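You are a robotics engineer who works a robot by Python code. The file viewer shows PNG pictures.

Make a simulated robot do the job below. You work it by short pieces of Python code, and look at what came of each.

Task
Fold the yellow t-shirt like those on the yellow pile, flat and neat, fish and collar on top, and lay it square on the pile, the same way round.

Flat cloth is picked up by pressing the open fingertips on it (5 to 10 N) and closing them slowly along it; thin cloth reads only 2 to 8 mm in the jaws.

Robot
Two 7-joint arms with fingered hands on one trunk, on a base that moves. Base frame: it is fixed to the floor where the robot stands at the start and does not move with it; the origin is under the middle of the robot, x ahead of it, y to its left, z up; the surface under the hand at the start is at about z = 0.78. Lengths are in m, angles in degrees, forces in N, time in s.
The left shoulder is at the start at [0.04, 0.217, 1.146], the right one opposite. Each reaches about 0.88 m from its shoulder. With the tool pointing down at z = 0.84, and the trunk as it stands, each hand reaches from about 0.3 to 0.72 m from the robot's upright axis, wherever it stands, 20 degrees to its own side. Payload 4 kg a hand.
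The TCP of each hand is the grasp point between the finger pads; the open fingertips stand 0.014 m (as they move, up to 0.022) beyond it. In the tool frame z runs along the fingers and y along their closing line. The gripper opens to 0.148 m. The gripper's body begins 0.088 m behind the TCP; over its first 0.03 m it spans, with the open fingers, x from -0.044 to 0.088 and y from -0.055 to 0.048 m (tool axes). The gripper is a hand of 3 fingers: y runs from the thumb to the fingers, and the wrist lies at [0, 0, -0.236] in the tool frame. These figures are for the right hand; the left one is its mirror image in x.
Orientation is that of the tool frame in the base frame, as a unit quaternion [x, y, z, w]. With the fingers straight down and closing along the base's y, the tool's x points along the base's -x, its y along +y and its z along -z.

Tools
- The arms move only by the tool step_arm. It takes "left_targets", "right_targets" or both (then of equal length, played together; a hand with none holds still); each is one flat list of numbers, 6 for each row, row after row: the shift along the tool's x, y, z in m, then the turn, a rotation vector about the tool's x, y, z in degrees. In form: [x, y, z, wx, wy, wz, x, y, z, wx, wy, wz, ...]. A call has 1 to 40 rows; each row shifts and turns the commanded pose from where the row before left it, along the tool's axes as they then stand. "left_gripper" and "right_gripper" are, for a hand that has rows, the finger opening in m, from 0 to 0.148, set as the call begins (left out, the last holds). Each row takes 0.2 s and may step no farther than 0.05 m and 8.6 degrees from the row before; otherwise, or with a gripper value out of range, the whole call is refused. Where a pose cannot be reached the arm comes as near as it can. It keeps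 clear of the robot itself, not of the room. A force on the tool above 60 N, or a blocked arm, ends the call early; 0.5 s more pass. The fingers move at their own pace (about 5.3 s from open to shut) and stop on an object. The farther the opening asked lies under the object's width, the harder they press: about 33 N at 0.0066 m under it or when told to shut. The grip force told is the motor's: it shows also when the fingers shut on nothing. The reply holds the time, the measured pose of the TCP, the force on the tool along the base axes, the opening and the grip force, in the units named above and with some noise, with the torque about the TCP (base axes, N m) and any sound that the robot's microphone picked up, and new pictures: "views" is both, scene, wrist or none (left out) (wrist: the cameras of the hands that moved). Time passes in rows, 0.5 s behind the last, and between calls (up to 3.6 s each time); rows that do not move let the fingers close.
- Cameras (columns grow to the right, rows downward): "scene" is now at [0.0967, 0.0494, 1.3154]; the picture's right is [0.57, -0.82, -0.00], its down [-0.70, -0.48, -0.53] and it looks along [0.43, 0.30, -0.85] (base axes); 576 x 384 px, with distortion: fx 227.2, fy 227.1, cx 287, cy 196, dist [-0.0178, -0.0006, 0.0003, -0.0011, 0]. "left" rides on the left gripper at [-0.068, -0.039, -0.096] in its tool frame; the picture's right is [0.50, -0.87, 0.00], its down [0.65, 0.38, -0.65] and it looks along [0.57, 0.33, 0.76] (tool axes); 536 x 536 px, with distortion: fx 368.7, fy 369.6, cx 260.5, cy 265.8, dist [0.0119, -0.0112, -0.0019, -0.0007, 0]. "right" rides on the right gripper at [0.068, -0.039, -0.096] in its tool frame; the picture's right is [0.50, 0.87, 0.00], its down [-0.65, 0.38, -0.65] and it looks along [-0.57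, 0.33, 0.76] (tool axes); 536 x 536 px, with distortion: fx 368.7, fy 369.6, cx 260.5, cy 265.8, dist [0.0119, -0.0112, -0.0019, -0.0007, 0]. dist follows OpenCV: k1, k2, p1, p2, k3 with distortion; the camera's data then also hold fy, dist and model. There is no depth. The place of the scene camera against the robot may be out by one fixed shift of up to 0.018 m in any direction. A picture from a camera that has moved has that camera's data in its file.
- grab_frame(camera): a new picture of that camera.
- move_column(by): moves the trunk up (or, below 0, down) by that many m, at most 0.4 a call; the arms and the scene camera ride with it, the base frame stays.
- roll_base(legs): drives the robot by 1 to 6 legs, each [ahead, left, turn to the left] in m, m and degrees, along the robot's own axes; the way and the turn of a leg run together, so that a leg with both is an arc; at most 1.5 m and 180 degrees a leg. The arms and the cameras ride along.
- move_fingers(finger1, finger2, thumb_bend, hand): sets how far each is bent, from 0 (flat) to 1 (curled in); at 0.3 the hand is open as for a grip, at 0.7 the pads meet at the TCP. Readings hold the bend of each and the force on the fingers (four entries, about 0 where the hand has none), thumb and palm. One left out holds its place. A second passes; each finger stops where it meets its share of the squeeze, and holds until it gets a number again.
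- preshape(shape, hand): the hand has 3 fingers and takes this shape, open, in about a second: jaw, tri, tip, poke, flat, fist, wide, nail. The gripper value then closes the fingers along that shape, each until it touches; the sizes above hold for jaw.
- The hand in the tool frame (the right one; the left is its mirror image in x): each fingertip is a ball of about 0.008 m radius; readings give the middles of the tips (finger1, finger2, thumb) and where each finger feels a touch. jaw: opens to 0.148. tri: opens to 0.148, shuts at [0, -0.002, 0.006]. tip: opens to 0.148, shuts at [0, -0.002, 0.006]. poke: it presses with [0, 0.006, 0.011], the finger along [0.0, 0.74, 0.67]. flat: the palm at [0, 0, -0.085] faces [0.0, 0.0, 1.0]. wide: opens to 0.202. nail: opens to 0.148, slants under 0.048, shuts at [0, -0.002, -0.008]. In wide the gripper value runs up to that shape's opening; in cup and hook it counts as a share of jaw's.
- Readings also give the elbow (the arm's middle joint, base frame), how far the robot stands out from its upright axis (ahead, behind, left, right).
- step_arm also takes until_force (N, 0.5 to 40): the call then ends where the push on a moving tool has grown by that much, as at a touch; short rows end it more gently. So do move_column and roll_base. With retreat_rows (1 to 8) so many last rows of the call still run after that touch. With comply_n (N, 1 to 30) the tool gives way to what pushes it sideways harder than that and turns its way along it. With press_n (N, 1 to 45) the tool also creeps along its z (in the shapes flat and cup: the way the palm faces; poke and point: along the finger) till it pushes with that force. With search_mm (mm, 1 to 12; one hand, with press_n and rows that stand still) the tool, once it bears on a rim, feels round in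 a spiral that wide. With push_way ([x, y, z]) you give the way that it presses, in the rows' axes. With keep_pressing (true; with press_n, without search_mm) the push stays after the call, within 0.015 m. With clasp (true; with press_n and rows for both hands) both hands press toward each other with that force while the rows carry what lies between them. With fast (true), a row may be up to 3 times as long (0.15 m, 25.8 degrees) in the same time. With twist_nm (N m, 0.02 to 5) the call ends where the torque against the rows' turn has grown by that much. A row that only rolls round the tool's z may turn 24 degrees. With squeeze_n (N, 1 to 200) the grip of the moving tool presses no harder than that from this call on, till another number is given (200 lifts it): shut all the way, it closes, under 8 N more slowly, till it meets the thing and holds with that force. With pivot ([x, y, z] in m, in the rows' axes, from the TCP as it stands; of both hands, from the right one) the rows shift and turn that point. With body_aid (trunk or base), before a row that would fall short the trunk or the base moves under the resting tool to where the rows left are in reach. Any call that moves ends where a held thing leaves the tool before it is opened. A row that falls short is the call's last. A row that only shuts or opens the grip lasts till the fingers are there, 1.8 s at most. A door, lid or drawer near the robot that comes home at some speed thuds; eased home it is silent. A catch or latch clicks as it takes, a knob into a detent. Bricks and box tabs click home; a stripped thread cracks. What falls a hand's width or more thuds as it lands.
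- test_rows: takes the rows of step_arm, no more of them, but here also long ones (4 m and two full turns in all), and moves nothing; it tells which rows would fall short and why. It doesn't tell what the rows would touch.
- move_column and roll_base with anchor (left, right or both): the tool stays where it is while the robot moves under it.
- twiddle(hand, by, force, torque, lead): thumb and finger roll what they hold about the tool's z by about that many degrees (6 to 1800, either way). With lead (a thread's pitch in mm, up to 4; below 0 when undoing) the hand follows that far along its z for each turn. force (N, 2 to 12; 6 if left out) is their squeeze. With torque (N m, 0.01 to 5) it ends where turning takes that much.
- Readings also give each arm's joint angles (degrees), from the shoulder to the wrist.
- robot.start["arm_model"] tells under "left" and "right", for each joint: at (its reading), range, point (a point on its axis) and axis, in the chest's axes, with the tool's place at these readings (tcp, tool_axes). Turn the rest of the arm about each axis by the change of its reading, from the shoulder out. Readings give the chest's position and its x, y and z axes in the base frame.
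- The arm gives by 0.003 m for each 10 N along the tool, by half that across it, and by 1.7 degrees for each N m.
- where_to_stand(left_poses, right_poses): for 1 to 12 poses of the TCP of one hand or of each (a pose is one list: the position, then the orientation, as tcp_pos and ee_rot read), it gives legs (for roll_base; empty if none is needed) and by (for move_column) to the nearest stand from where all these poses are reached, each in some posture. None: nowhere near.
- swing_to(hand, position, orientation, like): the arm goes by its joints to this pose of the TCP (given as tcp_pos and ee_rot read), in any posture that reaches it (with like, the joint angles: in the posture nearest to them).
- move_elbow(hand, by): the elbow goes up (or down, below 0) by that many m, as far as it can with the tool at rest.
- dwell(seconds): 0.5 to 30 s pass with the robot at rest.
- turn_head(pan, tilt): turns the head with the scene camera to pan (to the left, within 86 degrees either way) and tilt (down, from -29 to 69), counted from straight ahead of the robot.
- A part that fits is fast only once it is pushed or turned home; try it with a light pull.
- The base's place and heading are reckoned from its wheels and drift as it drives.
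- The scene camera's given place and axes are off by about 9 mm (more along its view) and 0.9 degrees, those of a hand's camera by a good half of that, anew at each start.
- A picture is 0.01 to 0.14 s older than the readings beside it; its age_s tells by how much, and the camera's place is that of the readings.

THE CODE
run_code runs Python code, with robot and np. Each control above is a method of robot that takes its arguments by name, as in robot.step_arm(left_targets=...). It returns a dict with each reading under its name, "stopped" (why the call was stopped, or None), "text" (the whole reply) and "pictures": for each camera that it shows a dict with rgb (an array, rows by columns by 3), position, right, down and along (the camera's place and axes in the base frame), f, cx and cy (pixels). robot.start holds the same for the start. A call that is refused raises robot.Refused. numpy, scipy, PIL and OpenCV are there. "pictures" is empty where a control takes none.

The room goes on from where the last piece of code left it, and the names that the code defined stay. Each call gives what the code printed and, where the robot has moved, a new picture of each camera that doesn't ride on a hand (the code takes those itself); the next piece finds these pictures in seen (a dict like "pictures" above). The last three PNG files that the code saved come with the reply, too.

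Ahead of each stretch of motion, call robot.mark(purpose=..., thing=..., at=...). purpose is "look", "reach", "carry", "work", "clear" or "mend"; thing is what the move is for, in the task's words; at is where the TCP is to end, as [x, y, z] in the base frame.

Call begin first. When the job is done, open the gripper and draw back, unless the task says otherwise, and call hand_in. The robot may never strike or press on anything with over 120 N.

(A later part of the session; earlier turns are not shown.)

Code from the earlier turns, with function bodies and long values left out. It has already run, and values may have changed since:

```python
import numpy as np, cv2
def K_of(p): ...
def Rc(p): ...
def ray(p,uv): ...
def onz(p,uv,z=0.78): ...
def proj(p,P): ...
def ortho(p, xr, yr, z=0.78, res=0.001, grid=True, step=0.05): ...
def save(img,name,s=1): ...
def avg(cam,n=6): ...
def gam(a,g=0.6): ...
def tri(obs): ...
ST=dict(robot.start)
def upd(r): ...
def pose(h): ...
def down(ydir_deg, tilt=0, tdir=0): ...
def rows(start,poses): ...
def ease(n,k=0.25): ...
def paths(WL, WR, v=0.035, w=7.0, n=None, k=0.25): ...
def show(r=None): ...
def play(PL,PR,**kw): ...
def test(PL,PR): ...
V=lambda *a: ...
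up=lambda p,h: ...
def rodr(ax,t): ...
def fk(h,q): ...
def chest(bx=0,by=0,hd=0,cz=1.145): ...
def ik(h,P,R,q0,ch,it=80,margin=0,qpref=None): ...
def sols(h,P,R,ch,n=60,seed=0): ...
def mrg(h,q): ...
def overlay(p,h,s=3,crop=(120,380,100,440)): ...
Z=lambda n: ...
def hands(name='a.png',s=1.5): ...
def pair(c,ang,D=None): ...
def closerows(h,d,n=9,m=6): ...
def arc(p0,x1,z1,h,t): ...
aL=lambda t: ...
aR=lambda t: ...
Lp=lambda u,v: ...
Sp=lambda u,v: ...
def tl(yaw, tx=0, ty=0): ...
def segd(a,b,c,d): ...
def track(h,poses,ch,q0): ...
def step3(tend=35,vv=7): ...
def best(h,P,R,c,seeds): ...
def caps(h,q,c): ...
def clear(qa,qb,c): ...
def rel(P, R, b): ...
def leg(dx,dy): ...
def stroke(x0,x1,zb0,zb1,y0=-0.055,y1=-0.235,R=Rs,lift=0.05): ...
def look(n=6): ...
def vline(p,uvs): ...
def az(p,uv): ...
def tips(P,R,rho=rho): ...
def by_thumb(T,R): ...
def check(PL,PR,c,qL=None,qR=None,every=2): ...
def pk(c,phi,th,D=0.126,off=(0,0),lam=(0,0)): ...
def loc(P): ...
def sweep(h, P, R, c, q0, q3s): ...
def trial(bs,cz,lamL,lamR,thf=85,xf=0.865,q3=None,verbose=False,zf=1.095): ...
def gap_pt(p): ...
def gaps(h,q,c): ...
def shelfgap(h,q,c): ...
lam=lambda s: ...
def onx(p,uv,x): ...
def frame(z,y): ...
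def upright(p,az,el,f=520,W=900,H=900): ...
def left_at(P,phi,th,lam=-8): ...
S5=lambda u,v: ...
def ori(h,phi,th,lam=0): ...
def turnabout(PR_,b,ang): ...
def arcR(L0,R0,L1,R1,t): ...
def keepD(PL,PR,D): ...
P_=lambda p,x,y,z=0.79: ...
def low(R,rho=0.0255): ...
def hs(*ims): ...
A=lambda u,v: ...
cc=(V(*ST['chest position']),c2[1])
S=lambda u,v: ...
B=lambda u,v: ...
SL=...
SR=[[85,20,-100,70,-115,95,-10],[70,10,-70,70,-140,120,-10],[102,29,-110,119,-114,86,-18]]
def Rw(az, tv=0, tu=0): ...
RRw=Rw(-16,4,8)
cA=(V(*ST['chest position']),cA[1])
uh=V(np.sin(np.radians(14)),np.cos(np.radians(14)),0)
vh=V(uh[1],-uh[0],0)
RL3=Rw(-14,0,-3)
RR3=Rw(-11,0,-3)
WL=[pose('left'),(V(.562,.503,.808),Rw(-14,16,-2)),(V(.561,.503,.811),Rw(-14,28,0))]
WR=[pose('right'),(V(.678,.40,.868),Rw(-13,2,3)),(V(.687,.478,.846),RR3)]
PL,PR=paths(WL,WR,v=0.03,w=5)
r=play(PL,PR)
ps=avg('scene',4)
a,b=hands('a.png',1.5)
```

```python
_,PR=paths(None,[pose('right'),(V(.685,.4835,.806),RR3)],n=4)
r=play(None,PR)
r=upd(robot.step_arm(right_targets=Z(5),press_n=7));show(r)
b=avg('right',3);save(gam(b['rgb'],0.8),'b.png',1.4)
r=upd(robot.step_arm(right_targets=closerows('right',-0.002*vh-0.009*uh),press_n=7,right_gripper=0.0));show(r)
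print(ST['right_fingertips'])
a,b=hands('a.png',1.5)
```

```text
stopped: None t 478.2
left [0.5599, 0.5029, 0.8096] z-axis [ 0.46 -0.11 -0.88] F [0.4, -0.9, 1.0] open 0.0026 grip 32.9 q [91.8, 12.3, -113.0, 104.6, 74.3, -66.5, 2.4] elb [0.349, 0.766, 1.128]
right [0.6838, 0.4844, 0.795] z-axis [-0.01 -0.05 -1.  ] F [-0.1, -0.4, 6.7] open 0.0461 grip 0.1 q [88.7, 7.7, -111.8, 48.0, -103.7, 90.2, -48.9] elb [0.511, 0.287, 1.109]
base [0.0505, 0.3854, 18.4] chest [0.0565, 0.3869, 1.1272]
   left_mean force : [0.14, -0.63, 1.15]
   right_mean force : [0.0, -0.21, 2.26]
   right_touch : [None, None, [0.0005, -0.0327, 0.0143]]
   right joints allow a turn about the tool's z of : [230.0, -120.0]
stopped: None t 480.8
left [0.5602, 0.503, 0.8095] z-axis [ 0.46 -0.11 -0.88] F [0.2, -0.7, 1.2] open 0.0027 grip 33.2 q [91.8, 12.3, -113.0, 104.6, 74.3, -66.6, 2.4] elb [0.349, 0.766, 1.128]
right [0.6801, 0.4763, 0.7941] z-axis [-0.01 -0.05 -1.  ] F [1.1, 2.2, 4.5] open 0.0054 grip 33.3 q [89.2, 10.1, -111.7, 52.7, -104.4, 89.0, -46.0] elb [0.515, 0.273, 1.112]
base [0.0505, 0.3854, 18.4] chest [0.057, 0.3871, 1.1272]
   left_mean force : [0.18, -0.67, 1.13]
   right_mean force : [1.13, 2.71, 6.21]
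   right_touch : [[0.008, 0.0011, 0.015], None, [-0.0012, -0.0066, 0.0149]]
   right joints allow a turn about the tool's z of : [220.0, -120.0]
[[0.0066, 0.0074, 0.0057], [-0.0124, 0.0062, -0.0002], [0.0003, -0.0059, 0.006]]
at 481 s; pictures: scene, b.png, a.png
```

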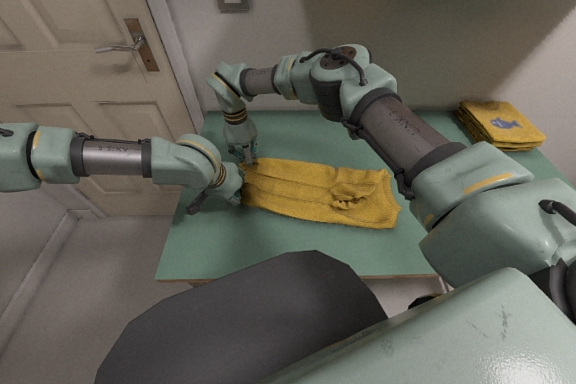

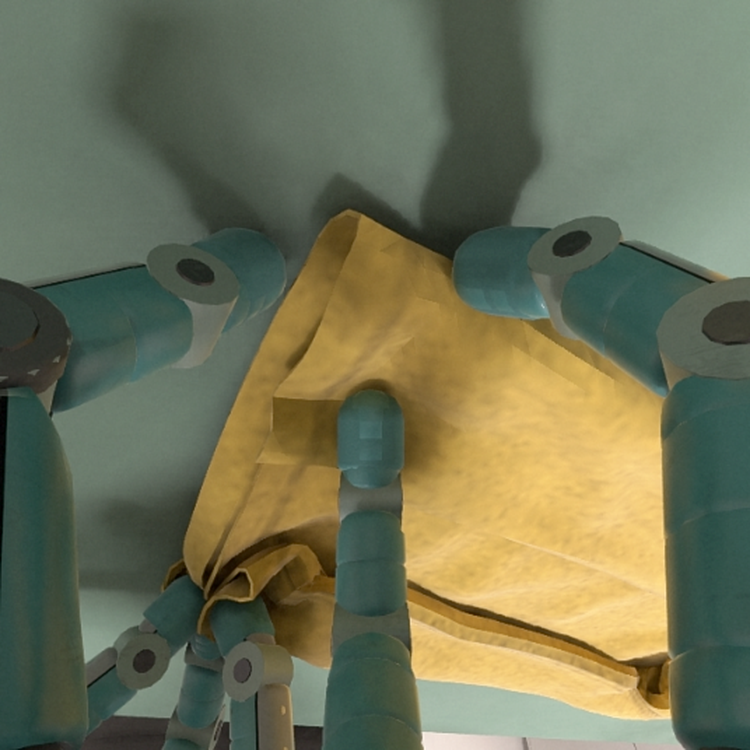

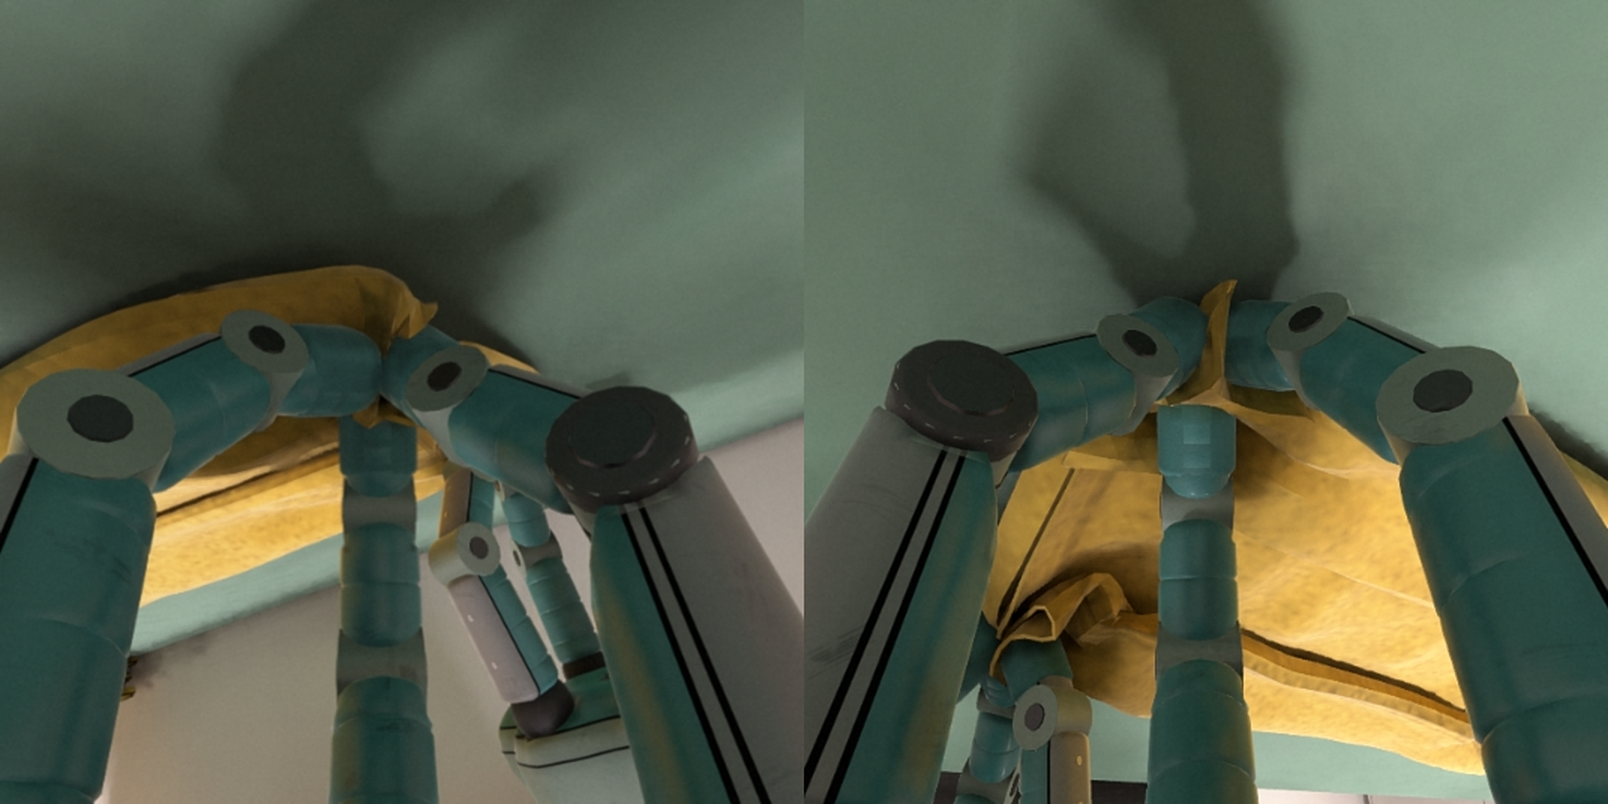

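```python
def pr(c,az,z,D=0.124):
    v=V(np.cos(np.radians(az)),np.sin(np.radians(az)),0);return V(c[0],c[1],z)-v*D/2,V(c[0],c[1],z)+v*D/2
l1,r1=pr((0.613,0.466),-13,0.85);l2,r2=pr((0.598,0.41),-13,0.912)
WL=[pose('left'),(l1,Rw(-13,29,0)),(l2,Rw(-13,30,0))]
WR=[pose('right'),(r1,Rw(-12,1,8)),(r2,Rw(-13,3,22))]
PL1,PR1=paths(WL,WR,v=0.022,w=4);print(len(PL1))
qL,qR=check(PL1,PR1,cA,every=3);test(PL1,PR1)
for dx,dy in((-0.03,-0.14),(-0.03,-0.155)):
    cB=(cA[0]+V(dx,dy,0),cA[1]);print(dx,dy)
    l3,r3=pr((0.545,0.19),-10,0.90);l4,r4=pr((0.527,0.10),-9,0.83)
    WL=[(l2+V(dx,dy,0),WL[-1][1] if False else Rw(-13,30,0)),(l3,Rw(-10,29,-4)),(l4,Rw(-9,29,-10))]
    WR=[(r2+V(dx,dy,0),Rw(-13,3,22)),(r3,Rw(-10,3,22)),(r4,Rw(-9,3,20))]
    A_,B_=paths(WL,WR,v=0.022,w=4)
    q1,q2=check(A_,B_,cB,qL,qR,every=4)
    l,rr=(V(.487,.305,.80),Rw(-9,18,-30)),(V(.612,.285,.80),Rw(-9,0,-27))
    a_=best('left',*l,cB,SL);e=best('right',*rr,cB,SR);print(a_[0].round(),round(a_[1],3),e[0].round(),round(e[1],3))
```

```text
9
0 [0.619 0.487 0.809] e 0.000 0.000 shelf 0.249 0.105 arm 0.037 [  92   12 -113  104   75  -66    2] [  89   11 -111   53 -104   88  -46]
3 [0.613 0.465 0.851] e 0.000 0.000 shelf 0.235 0.074 arm 0.038 [  96   10 -111  107   79  -70    7] [  93   24 -106   73 -105   82  -35]
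6 [0.603 0.428 0.896] e 0.000 0.000 shelf 0.223 0.046 arm 0.038 [ 102    6 -109  109   84  -73   12] [  96   38 -101   89 -106   76  -29]
8 [0.598 0.41  0.912] e 0.000 0.000 shelf 0.220 0.041 arm 0.038 [ 104    3 -108  109   87  -74   14] [  96   43 -100   95 -106   73  -28]
every row is in reach
-0.03 -0.14
0 [0.566 0.262 0.912] e 0.000 0.000 shelf 0.242 0.055 arm 0.038 [ 104    2 -108  109   87  -74   15] [  96   44 -100   96 -106   73  -29]
4 [0.546 0.195 0.901] e 0.000 0.000 shelf 0.256 0.070 arm 0.037 [ 103   -7 -107  105   88  -75   24] [  96   54 -101  103 -105   73  -35]
8 [0.532 0.128 0.862] e 0.000 0.000 shelf 0.261 0.106 arm 0.037 [  97  -16 -108   99   83  -74   30] [  93   63 -103  106 -106   70  -41]
11 [0.527 0.1   0.83 ] e 0.000 0.000 shelf 0.271 0.132 arm 0.038 [  92  -20 -110   95   78  -73   31] [  90   66 -105  105 -106   66  -43]
[ 68.  19. -85.  99.  95. -68. -22.] 0.0 [  89.    1. -122.   46. -114.  113.  -57.] 0.0
-0.03 -0.155
0 [0.565 0.247 0.912] e 0.000 0.000 shelf 0.242 0.055 arm 0.038 [ 104    2 -108  109   87  -74   16] [  96   44 -100   96 -106   73  -28]
4 [0.543 0.181 0.897] e 0.000 0.000 shelf 0.256 0.075 arm 0.037 [ 102   -7 -107  106   87  -75   26] [  96   54 -101  103 -106   72  -34]
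8 [0.529 0.116 0.848] e 0.000 0.000 shelf 0.264 0.117 arm 0.037 [  95  -15 -109  100   80  -74   31] [  92   63 -104  106 -107   68  -39]
10 [0.527 0.1   0.83 ] e 0.000 0.000 shelf 0.271 0.132 arm 0.038 [  92  -17 -110   98   78  -73   31] [  90   64 -104  105 -107   66  -41]
[ 68.  21. -84.  99.  96. -68. -24.] 0.0 [  88.   -2. -122.   41. -114.  114.  -60.] 0.0
at 481 s; pictures: scene
```

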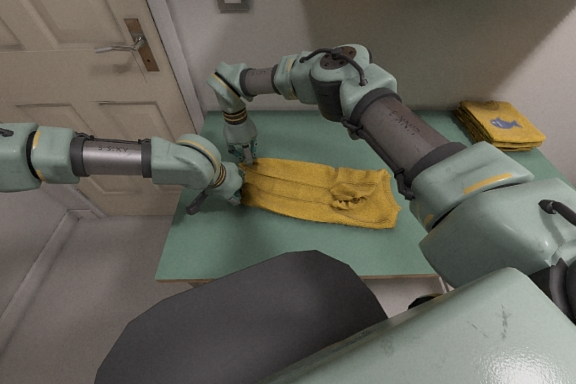

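```python
robot.mark(purpose='work',thing='yellow t-shirt: fold the hem half over to the collar',at=[0.588,0.09,0.83])
r=play(PL1,PR1);show(r)
a,b=hands('a.png',1.5)
ok=ST['left_opening']>0.001 and ST['right_opening']>0.002
if ok:
    r=upd(robot.roll_base(legs=[leg(-0.031,-0.153)]));show(r)
ps=avg('scene',6);a,b=hands('b.png',1.5)
save(gam(ortho(ps,(0.36,0.80),(-0.02,0.6),z=0.787,res=0.0005),0.8),'o.png')
```

```text
stopped: None t 483.4
left [0.5381, 0.4231, 0.911] z-axis [ 0.49 -0.11 -0.87] F [-0.1, -0.4, 1.0] open 0.0026 grip 33.2 q [104.7, 2.9, -107.8, 109.5, 87.4, -74.3, 15.2] elb [0.363, 0.706, 1.212]
right [0.6578, 0.3947, 0.91] z-axis [ 0.13  0.35 -0.93] F [0.4, 0.1, -0.9] open 0.0049 grip 33.0 q [96.7, 43.9, -99.7, 96.2, -106.7, 73.6, -27.2] elb [0.499, 0.062, 1.156]
base [0.0505, 0.3854, 18.4] chest [0.0573, 0.3856, 1.1272]
   left joints allow a turn about the tool's z of : [180.0, -150.0]
   right joints allow a turn about the tool's z of : [230.0, -140.0]
stopped: None t 486.7
left [0.5057, 0.269, 0.9113] z-axis [ 0.49 -0.11 -0.87] F [0.0, -0.6, 1.1] open 0.0026 grip 33.5 q [104.7, 3.0, -107.8, 109.6, 87.4, -74.3, 15.2] elb [0.33, 0.552, 1.212]
right [0.6259, 0.2402, 0.9097] z-axis [ 0.13  0.35 -0.93] F [0.0, 0.3, -0.6] open 0.0049 grip 33.0 q [96.7, 43.9, -99.6, 96.1, -106.5, 73.6, -27.3] elb [0.467, -0.093, 1.156]
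base [0.0199, 0.2306, 18.6] chest [0.0252, 0.2308, 1.1272]
at 487 s; pictures: scene, a.png, b.png, o.png
```

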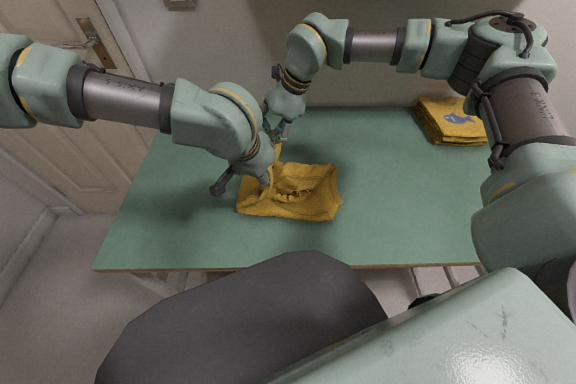

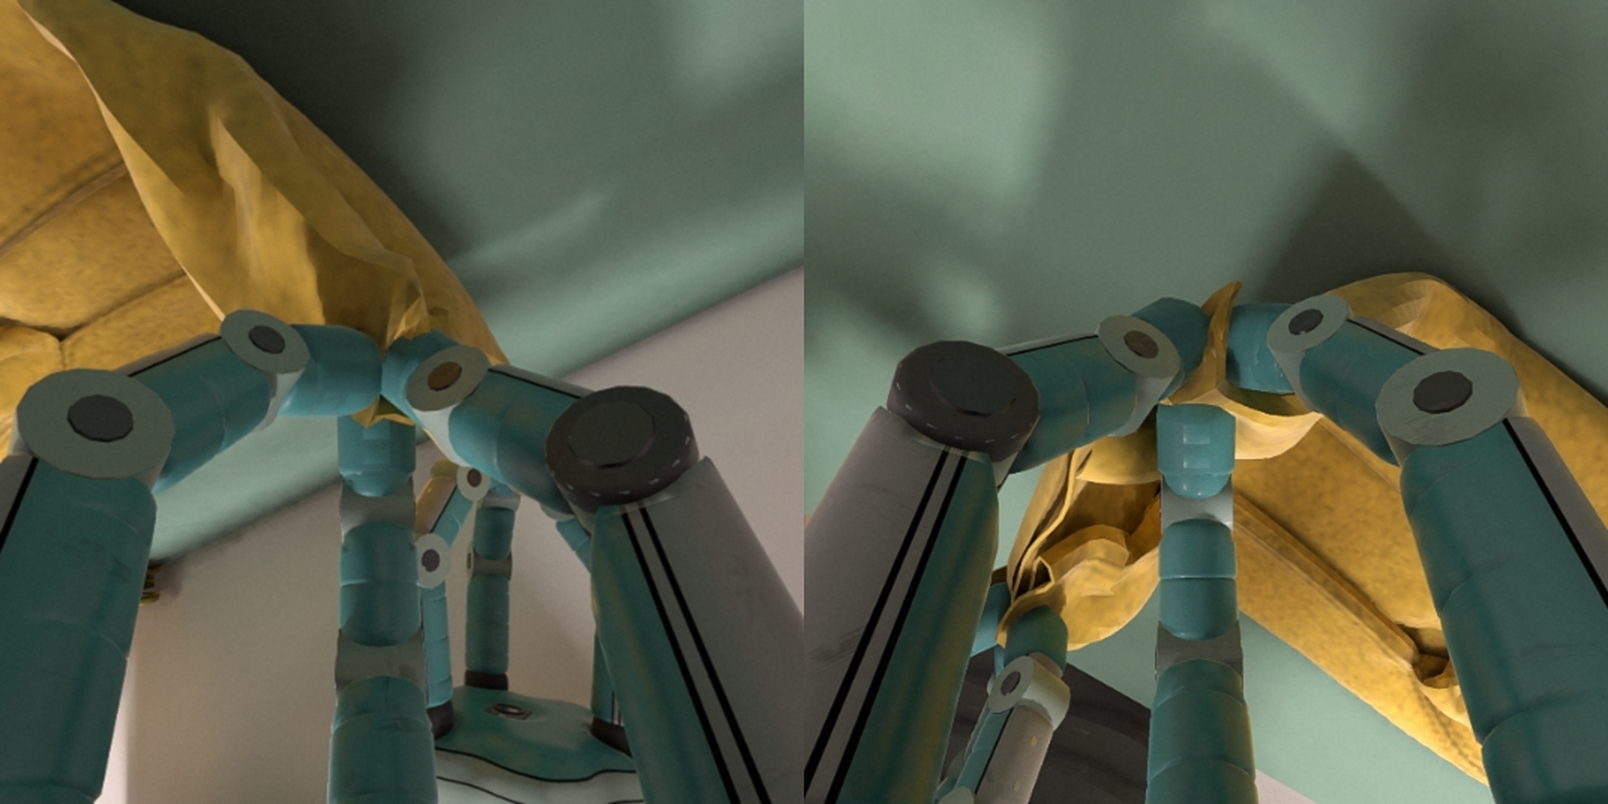

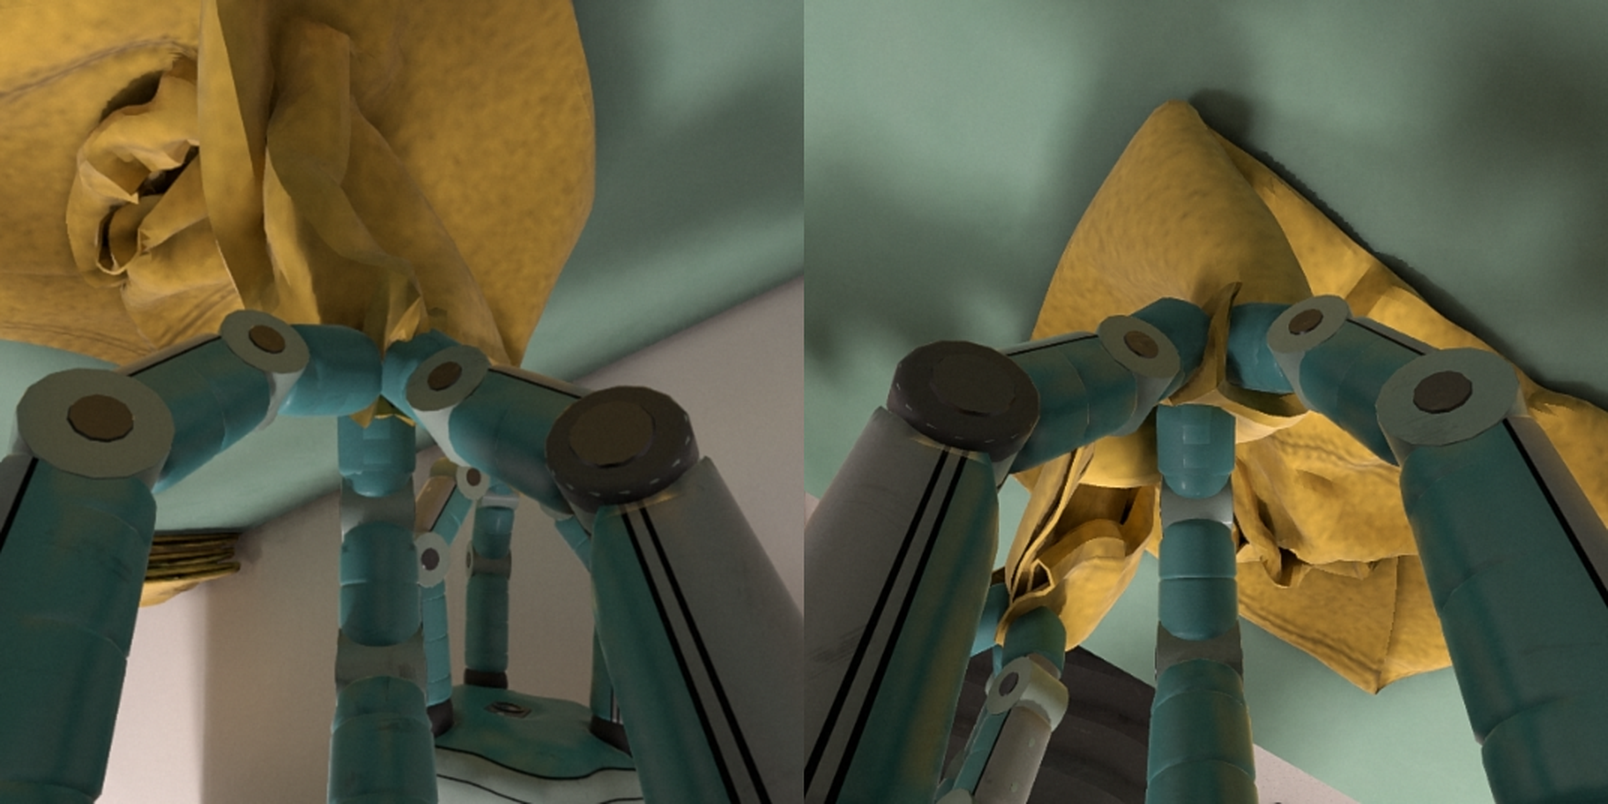

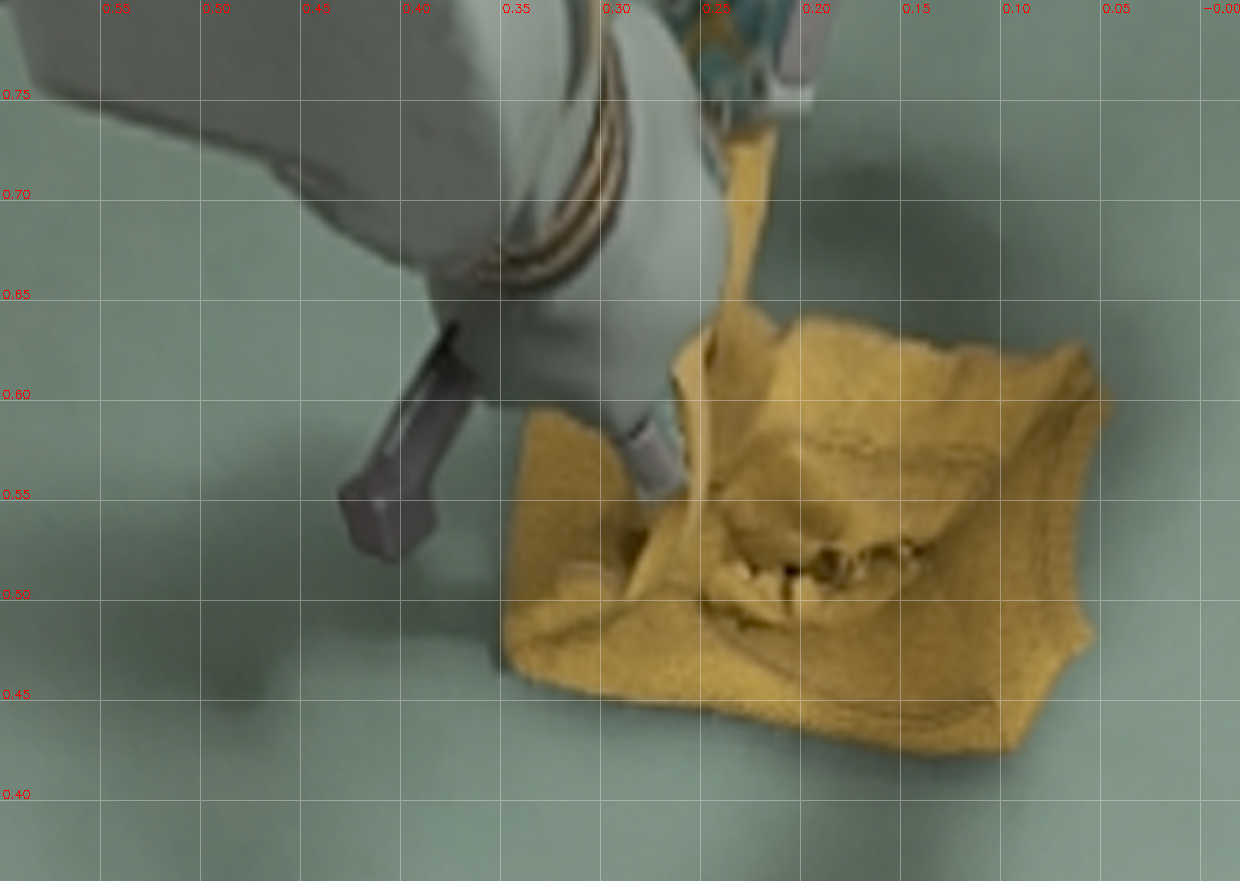

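```python
cB=(V(*ST['chest position']),chest(*ST['robot x, y, heading'],1.127)[1])
l3,r3=pr((0.546,0.19),-10,0.895,0.127);l4,r4=pr((0.533,0.125),-9,0.848,0.130)
WL=[pose('left'),(l3,Rw(-10,29,-4)),(l4,Rw(-9,29,-8))]
WR=[pose('right'),(r3,Rw(-10,3,22)),(r4,Rw(-9,3,20))]
PL,PR=paths(WL,WR,v=0.02,w=4);test(PL,PR)
r=play(PL,PR);show(r)
ps=avg('scene',6);a,b=hands('a.png',1.5)
save(gam(ortho(ps,(0.38,0.72),(0.0,0.40),z=0.79,res=0.0004,step=0.02),0.8),'o.png')
save(np.hstack([gam(ortho(p_,(0.38,0.72),(0.02,0.36),z=0.795,res=0.0004,step=0.02),0.8) for p_ in(a,b)]),'b.png')
```

```text
every row is in reach
stopped: None t 490.4
left [0.4687, 0.1344, 0.8485] z-axis [ 0.46 -0.2  -0.87] F [0.5, -0.3, 1.5] open 0.0026 grip 33.0 q [96.4, -14.8, -109.2, 101.3, 80.3, -74.1, 31.6] elb [0.354, 0.442, 1.157]
right [0.597, 0.1156, 0.8484] z-axis [ 0.1   0.33 -0.94] F [0.0, 0.4, -0.5] open 0.0049 grip 32.9 q [91.5, 61.0, -102.4, 104.6, -107.1, 69.7, -39.7] elb [0.415, -0.188, 1.127]
base [0.0199, 0.2306, 18.6] chest [0.0248, 0.2287, 1.1272]
   left joints allow a turn about the tool's z of : [200.0, -140.0]
   right joints allow a turn about the tool's z of : [220.0, -130.0]
at 490 s; pictures: scene, a.png, o.png, b.png
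```

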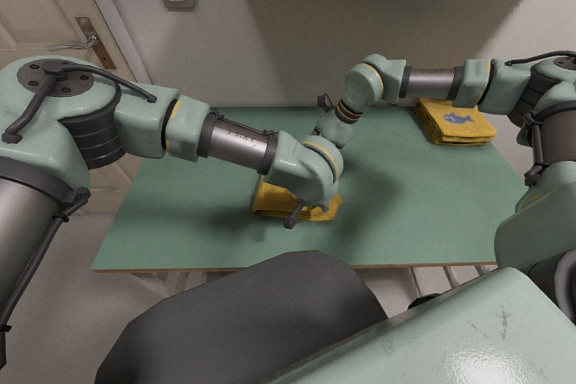

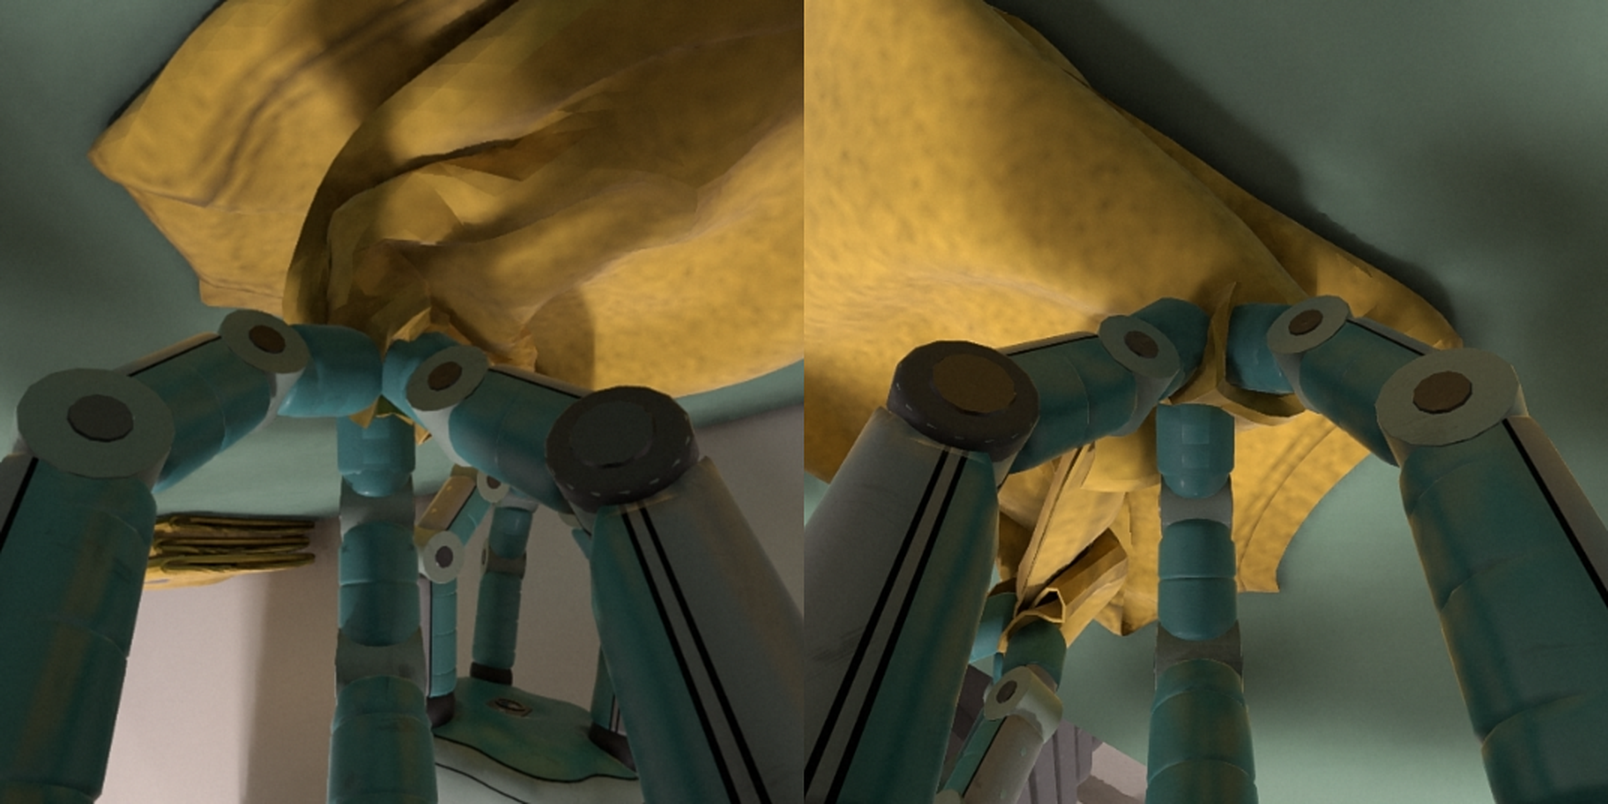

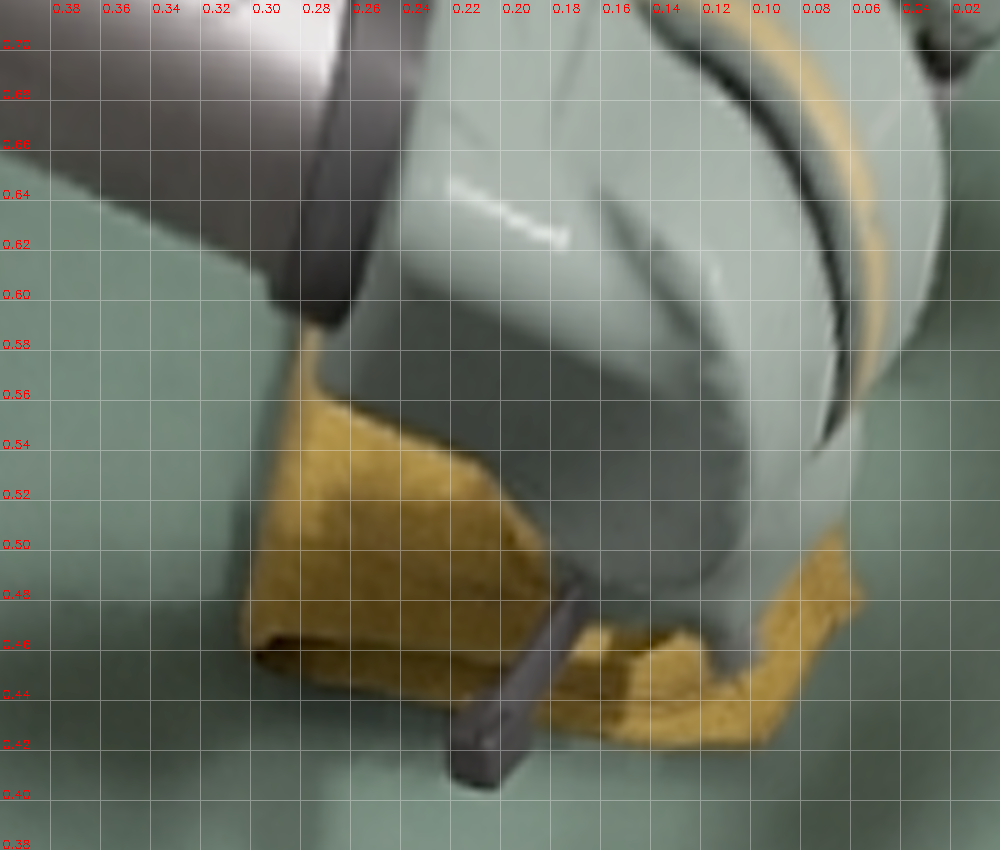

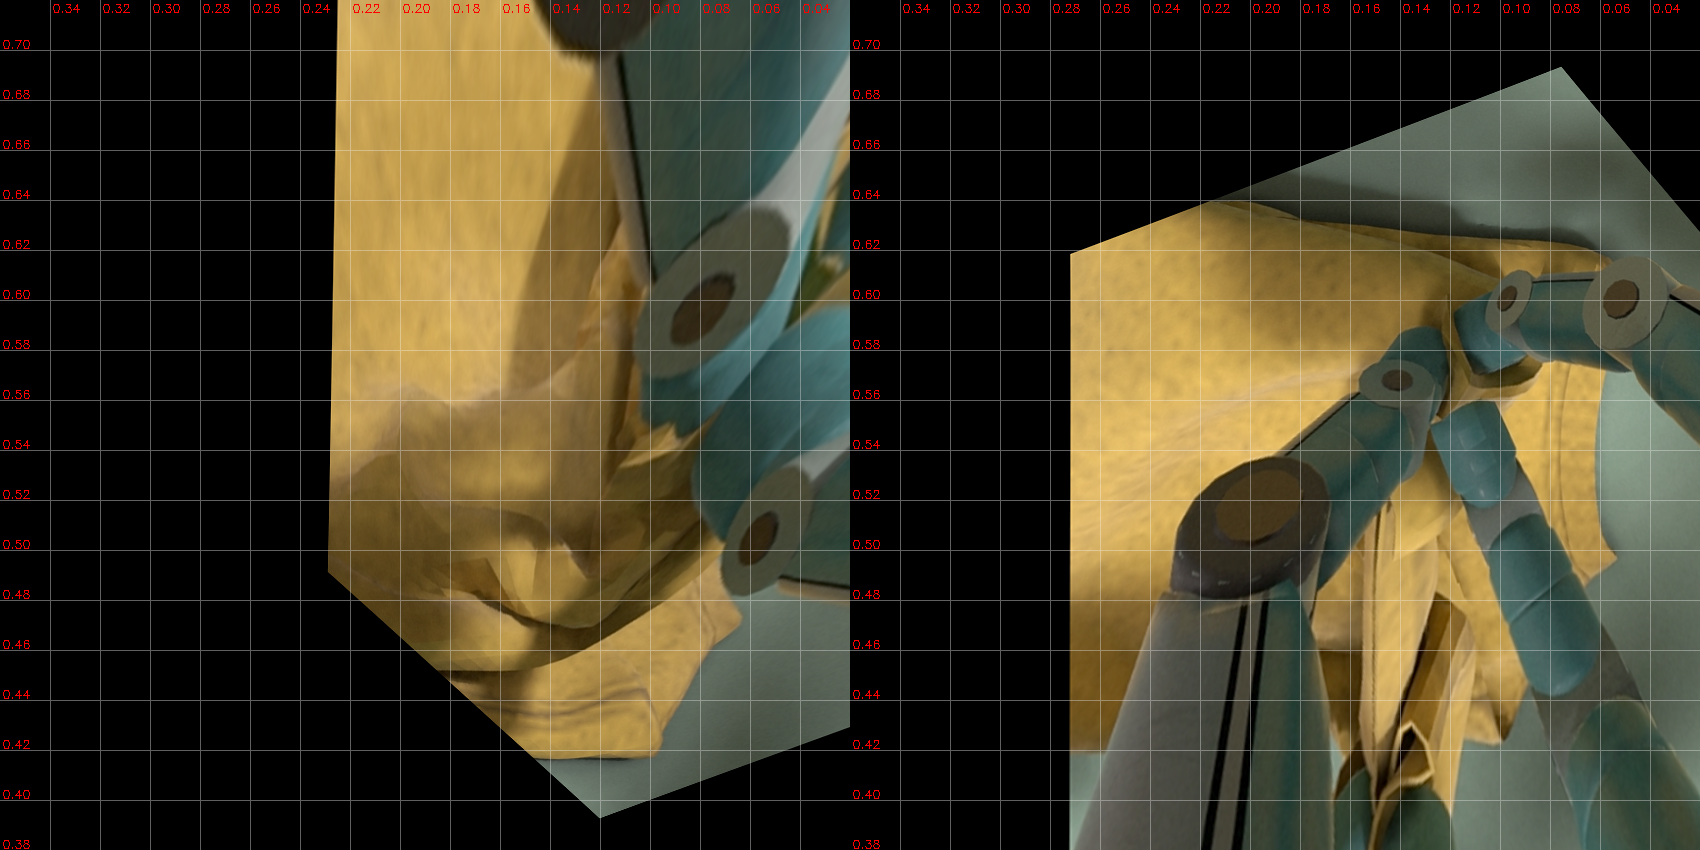

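```python
u9=V(np.sin(np.radians(9)),np.cos(np.radians(9)),0);v9=V(u9[1],-u9[0],0)
l5,r5=pr((0.5305,0.111),-9,0.826,0.134)
PL,PR=paths([pose('left'),(l5+V(0,0,0.002),Rw(-9,29,-12))],[pose('right'),(r5,Rw(-9,3,14))],n=5)
test(PL,PR);r=play(PL,PR);show(r)
robot.mark(purpose='clear',thing='yellow t-shirt: let go of the hem',at=[0.597,0.08,0.826])
PL=[(l5+V(0,0,0.002)+(-0.02*u9-0.003*v9)*k,Rw(-9,29,-12-5*k)) for k in np.linspace(0.05,1,8)]
PR=[(r5+(-0.02*u9+0.003*v9)*k,Rw(-9,3,14-4*k)) for k in np.linspace(0.05,1,8)]
test(PL,PR);r=play(PL,PR,left_gripper=0.04,right_gripper=0.04);show(r)
a,b=hands('a.png',1.5)
save(np.hstack([gam(ortho(p_,(0.38,0.72),(-0.02,0.32),z=0.805,res=0.0004,step=0.02),0.8) for p_ in(a,b)]),'b.png')
```

```text
every row is in reach
stopped: None t 491.8
left [0.4642, 0.1219, 0.8281] z-axis [ 0.44 -0.25 -0.86] F [0.8, -0.6, 1.6] open 0.0026 grip 33.0 q [92.3, -14.7, -109.8, 100.5, 75.6, -71.7, 31.6] elb [0.355, 0.444, 1.131]
right [0.597, 0.1005, 0.8262] z-axis [ 0.09  0.23 -0.97] F [-0.1, 0.4, 0.5] open 0.0049 grip 33.4 q [91.5, 59.2, -105.3, 103.7, -111.8, 72.8, -38.4] elb [0.422, -0.18, 1.126]
base [0.0199, 0.2306, 18.6] chest [0.0249, 0.2287, 1.1272]
   left joints allow a turn about the tool's z of : [210.0, -150.0]
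   right joints allow a turn about the tool's z of : [220.0, -130.0]
every row is in reach
stopped: None t 493.9
left [0.4584, 0.1013, 0.828] z-axis [ 0.42 -0.33 -0.84] F [1.0, -0.4, 1.4] open 0.0408 grip 0.0 q [89.6, -14.3, -108.3, 100.4, 72.0, -68.7, 31.1] elb [0.355, 0.446, 1.116]
right [0.5967, 0.0801, 0.826] z-axis [ 0.08  0.17 -0.98] F [-0.2, 0.0, -0.1] open 0.0218 grip 1.5 q [93.3, 59.5, -107.2, 102.9, -112.8, 76.8, -40.9] elb [0.421, -0.181, 1.131]
base [0.0199, 0.2306, 18.6] chest [0.0248, 0.2286, 1.1272]
   left joints allow a turn about the tool's z of : [210.0, -160.0]
   right joints allow a turn about the tool's z of : [220.0, -130.0]
at 494 s; pictures: scene, a.png, b.png
```

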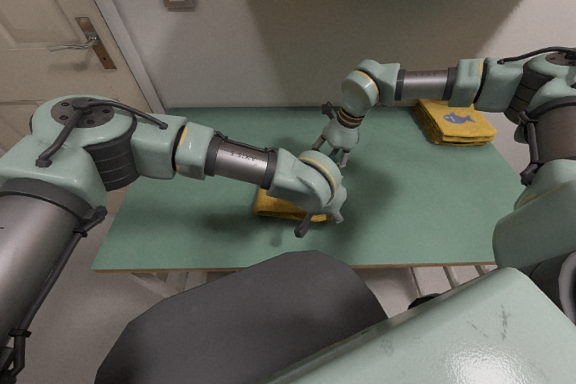

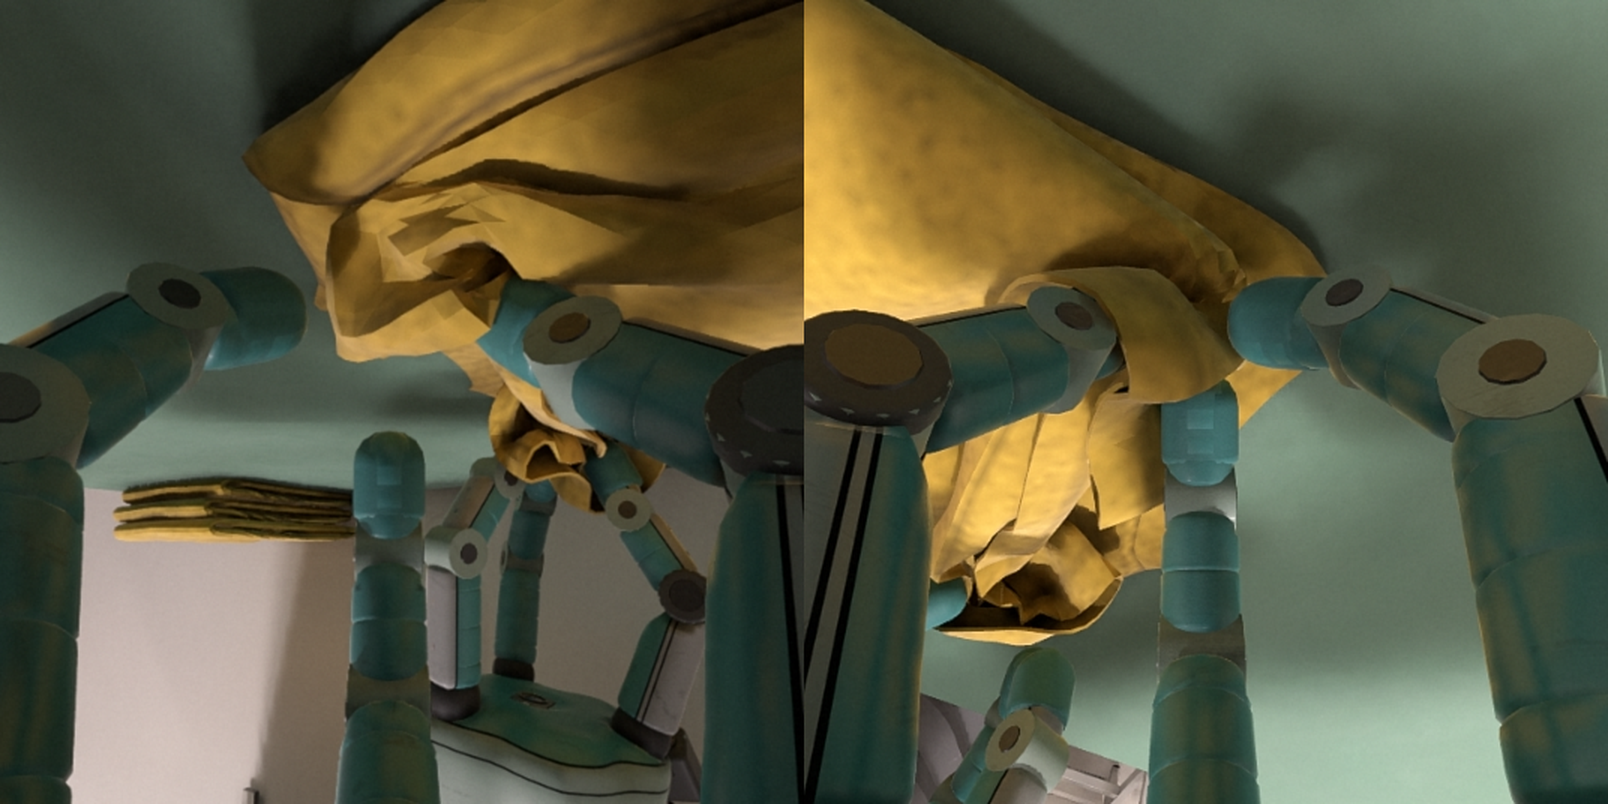

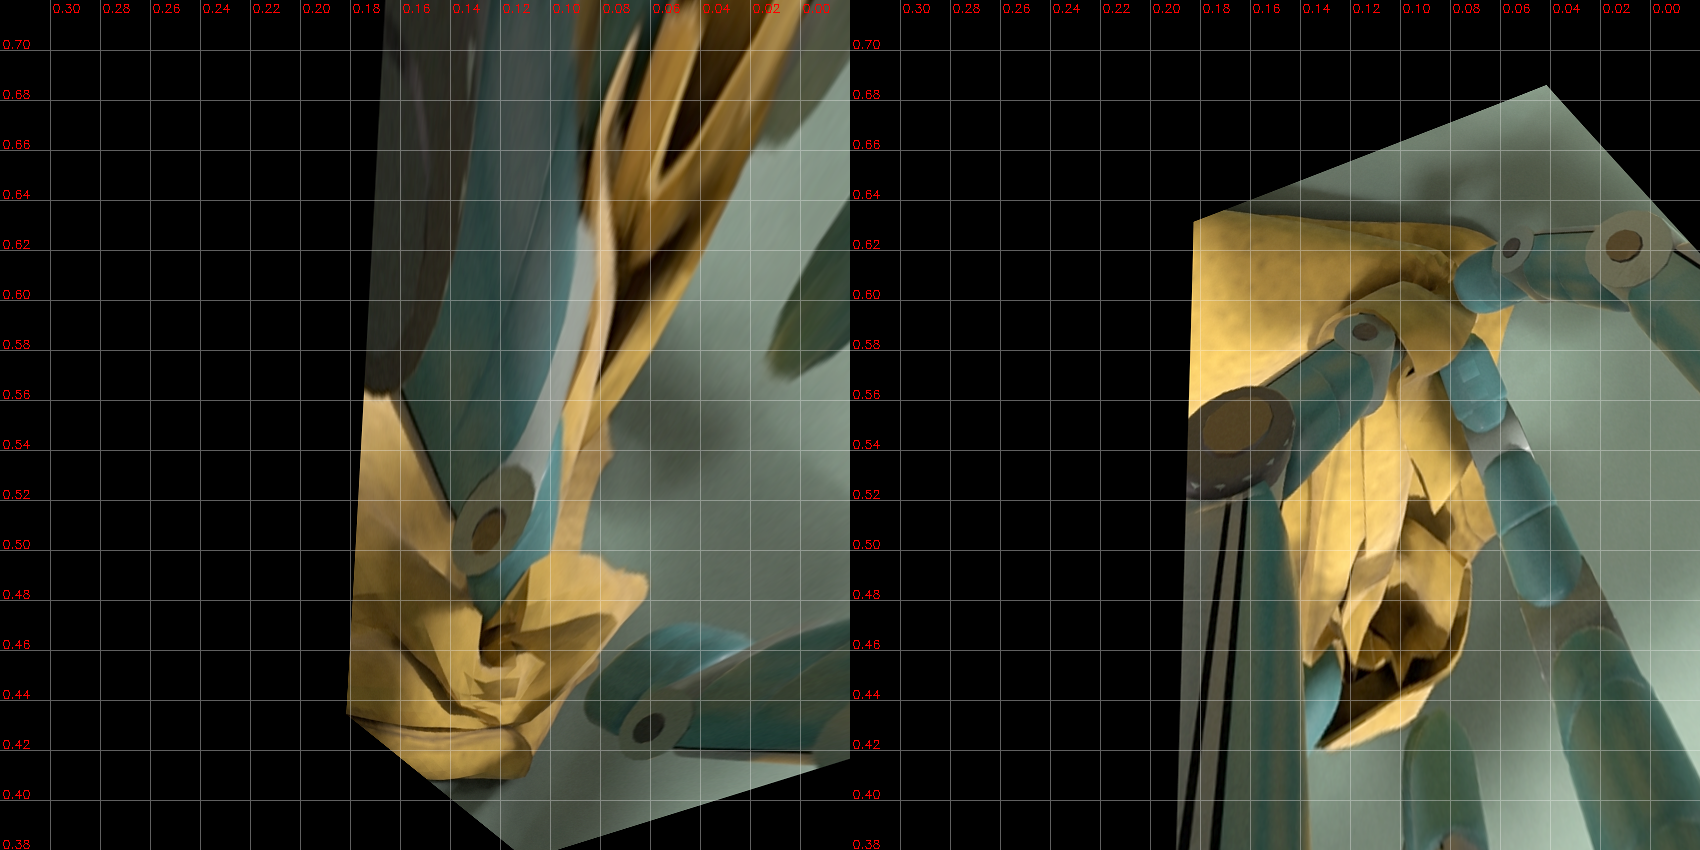

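```python
pl,prr=pose('left'),pose('right')
WL=[pl,(pl[0]+V(0,0,0.018)+0.008*u9,pl[1]),(pl[0]+V(0,0,0.045)+0.018*u9,Rw(-9,29,-10))]
WR=[prr,(prr[0]+V(0,0,0.018)+0.008*u9,prr[1]),(prr[0]+V(0,0,0.045)+0.018*u9,Rw(-9,3,20))]
PL,PR=paths(WL,WR,n=6);test(PL,PR)
r=play(PL,PR);show(r)
a,b=hands('a.png',1.5)
save(np.hstack([gam(ortho(p_,(0.38,0.72),(-0.02,0.32),z=0.81,res=0.0004,step=0.02),0.8) for p_ in(a,b)]),'b.png')
```

```text
every row is in reach
stopped: None t 495.8
left [0.4613, 0.1194, 0.8722] z-axis [ 0.45 -0.23 -0.86] F [0.4, -0.7, 0.5] open 0.0408 grip 0.0 q [98.8, -15.5, -106.7, 102.1, 82.7, -73.8, 31.8] elb [0.352, 0.437, 1.172]
right [0.5991, 0.0976, 0.8713] z-axis [ 0.1   0.33 -0.94] F [0.7, 0.1, -0.4] open 0.0384 grip 0.2 q [94.1, 63.5, -101.5, 104.9, -106.2, 73.5, -43.3] elb [0.405, -0.2, 1.136]
base [0.0199, 0.2306, 18.6] chest [0.0248, 0.2286, 1.1272]
   left joints allow a turn about the tool's z of : [200.0, -140.0]
   right joints allow a turn about the tool's z of : [220.0, -130.0]
at 496 s; pictures: scene, a.png, b.png
```

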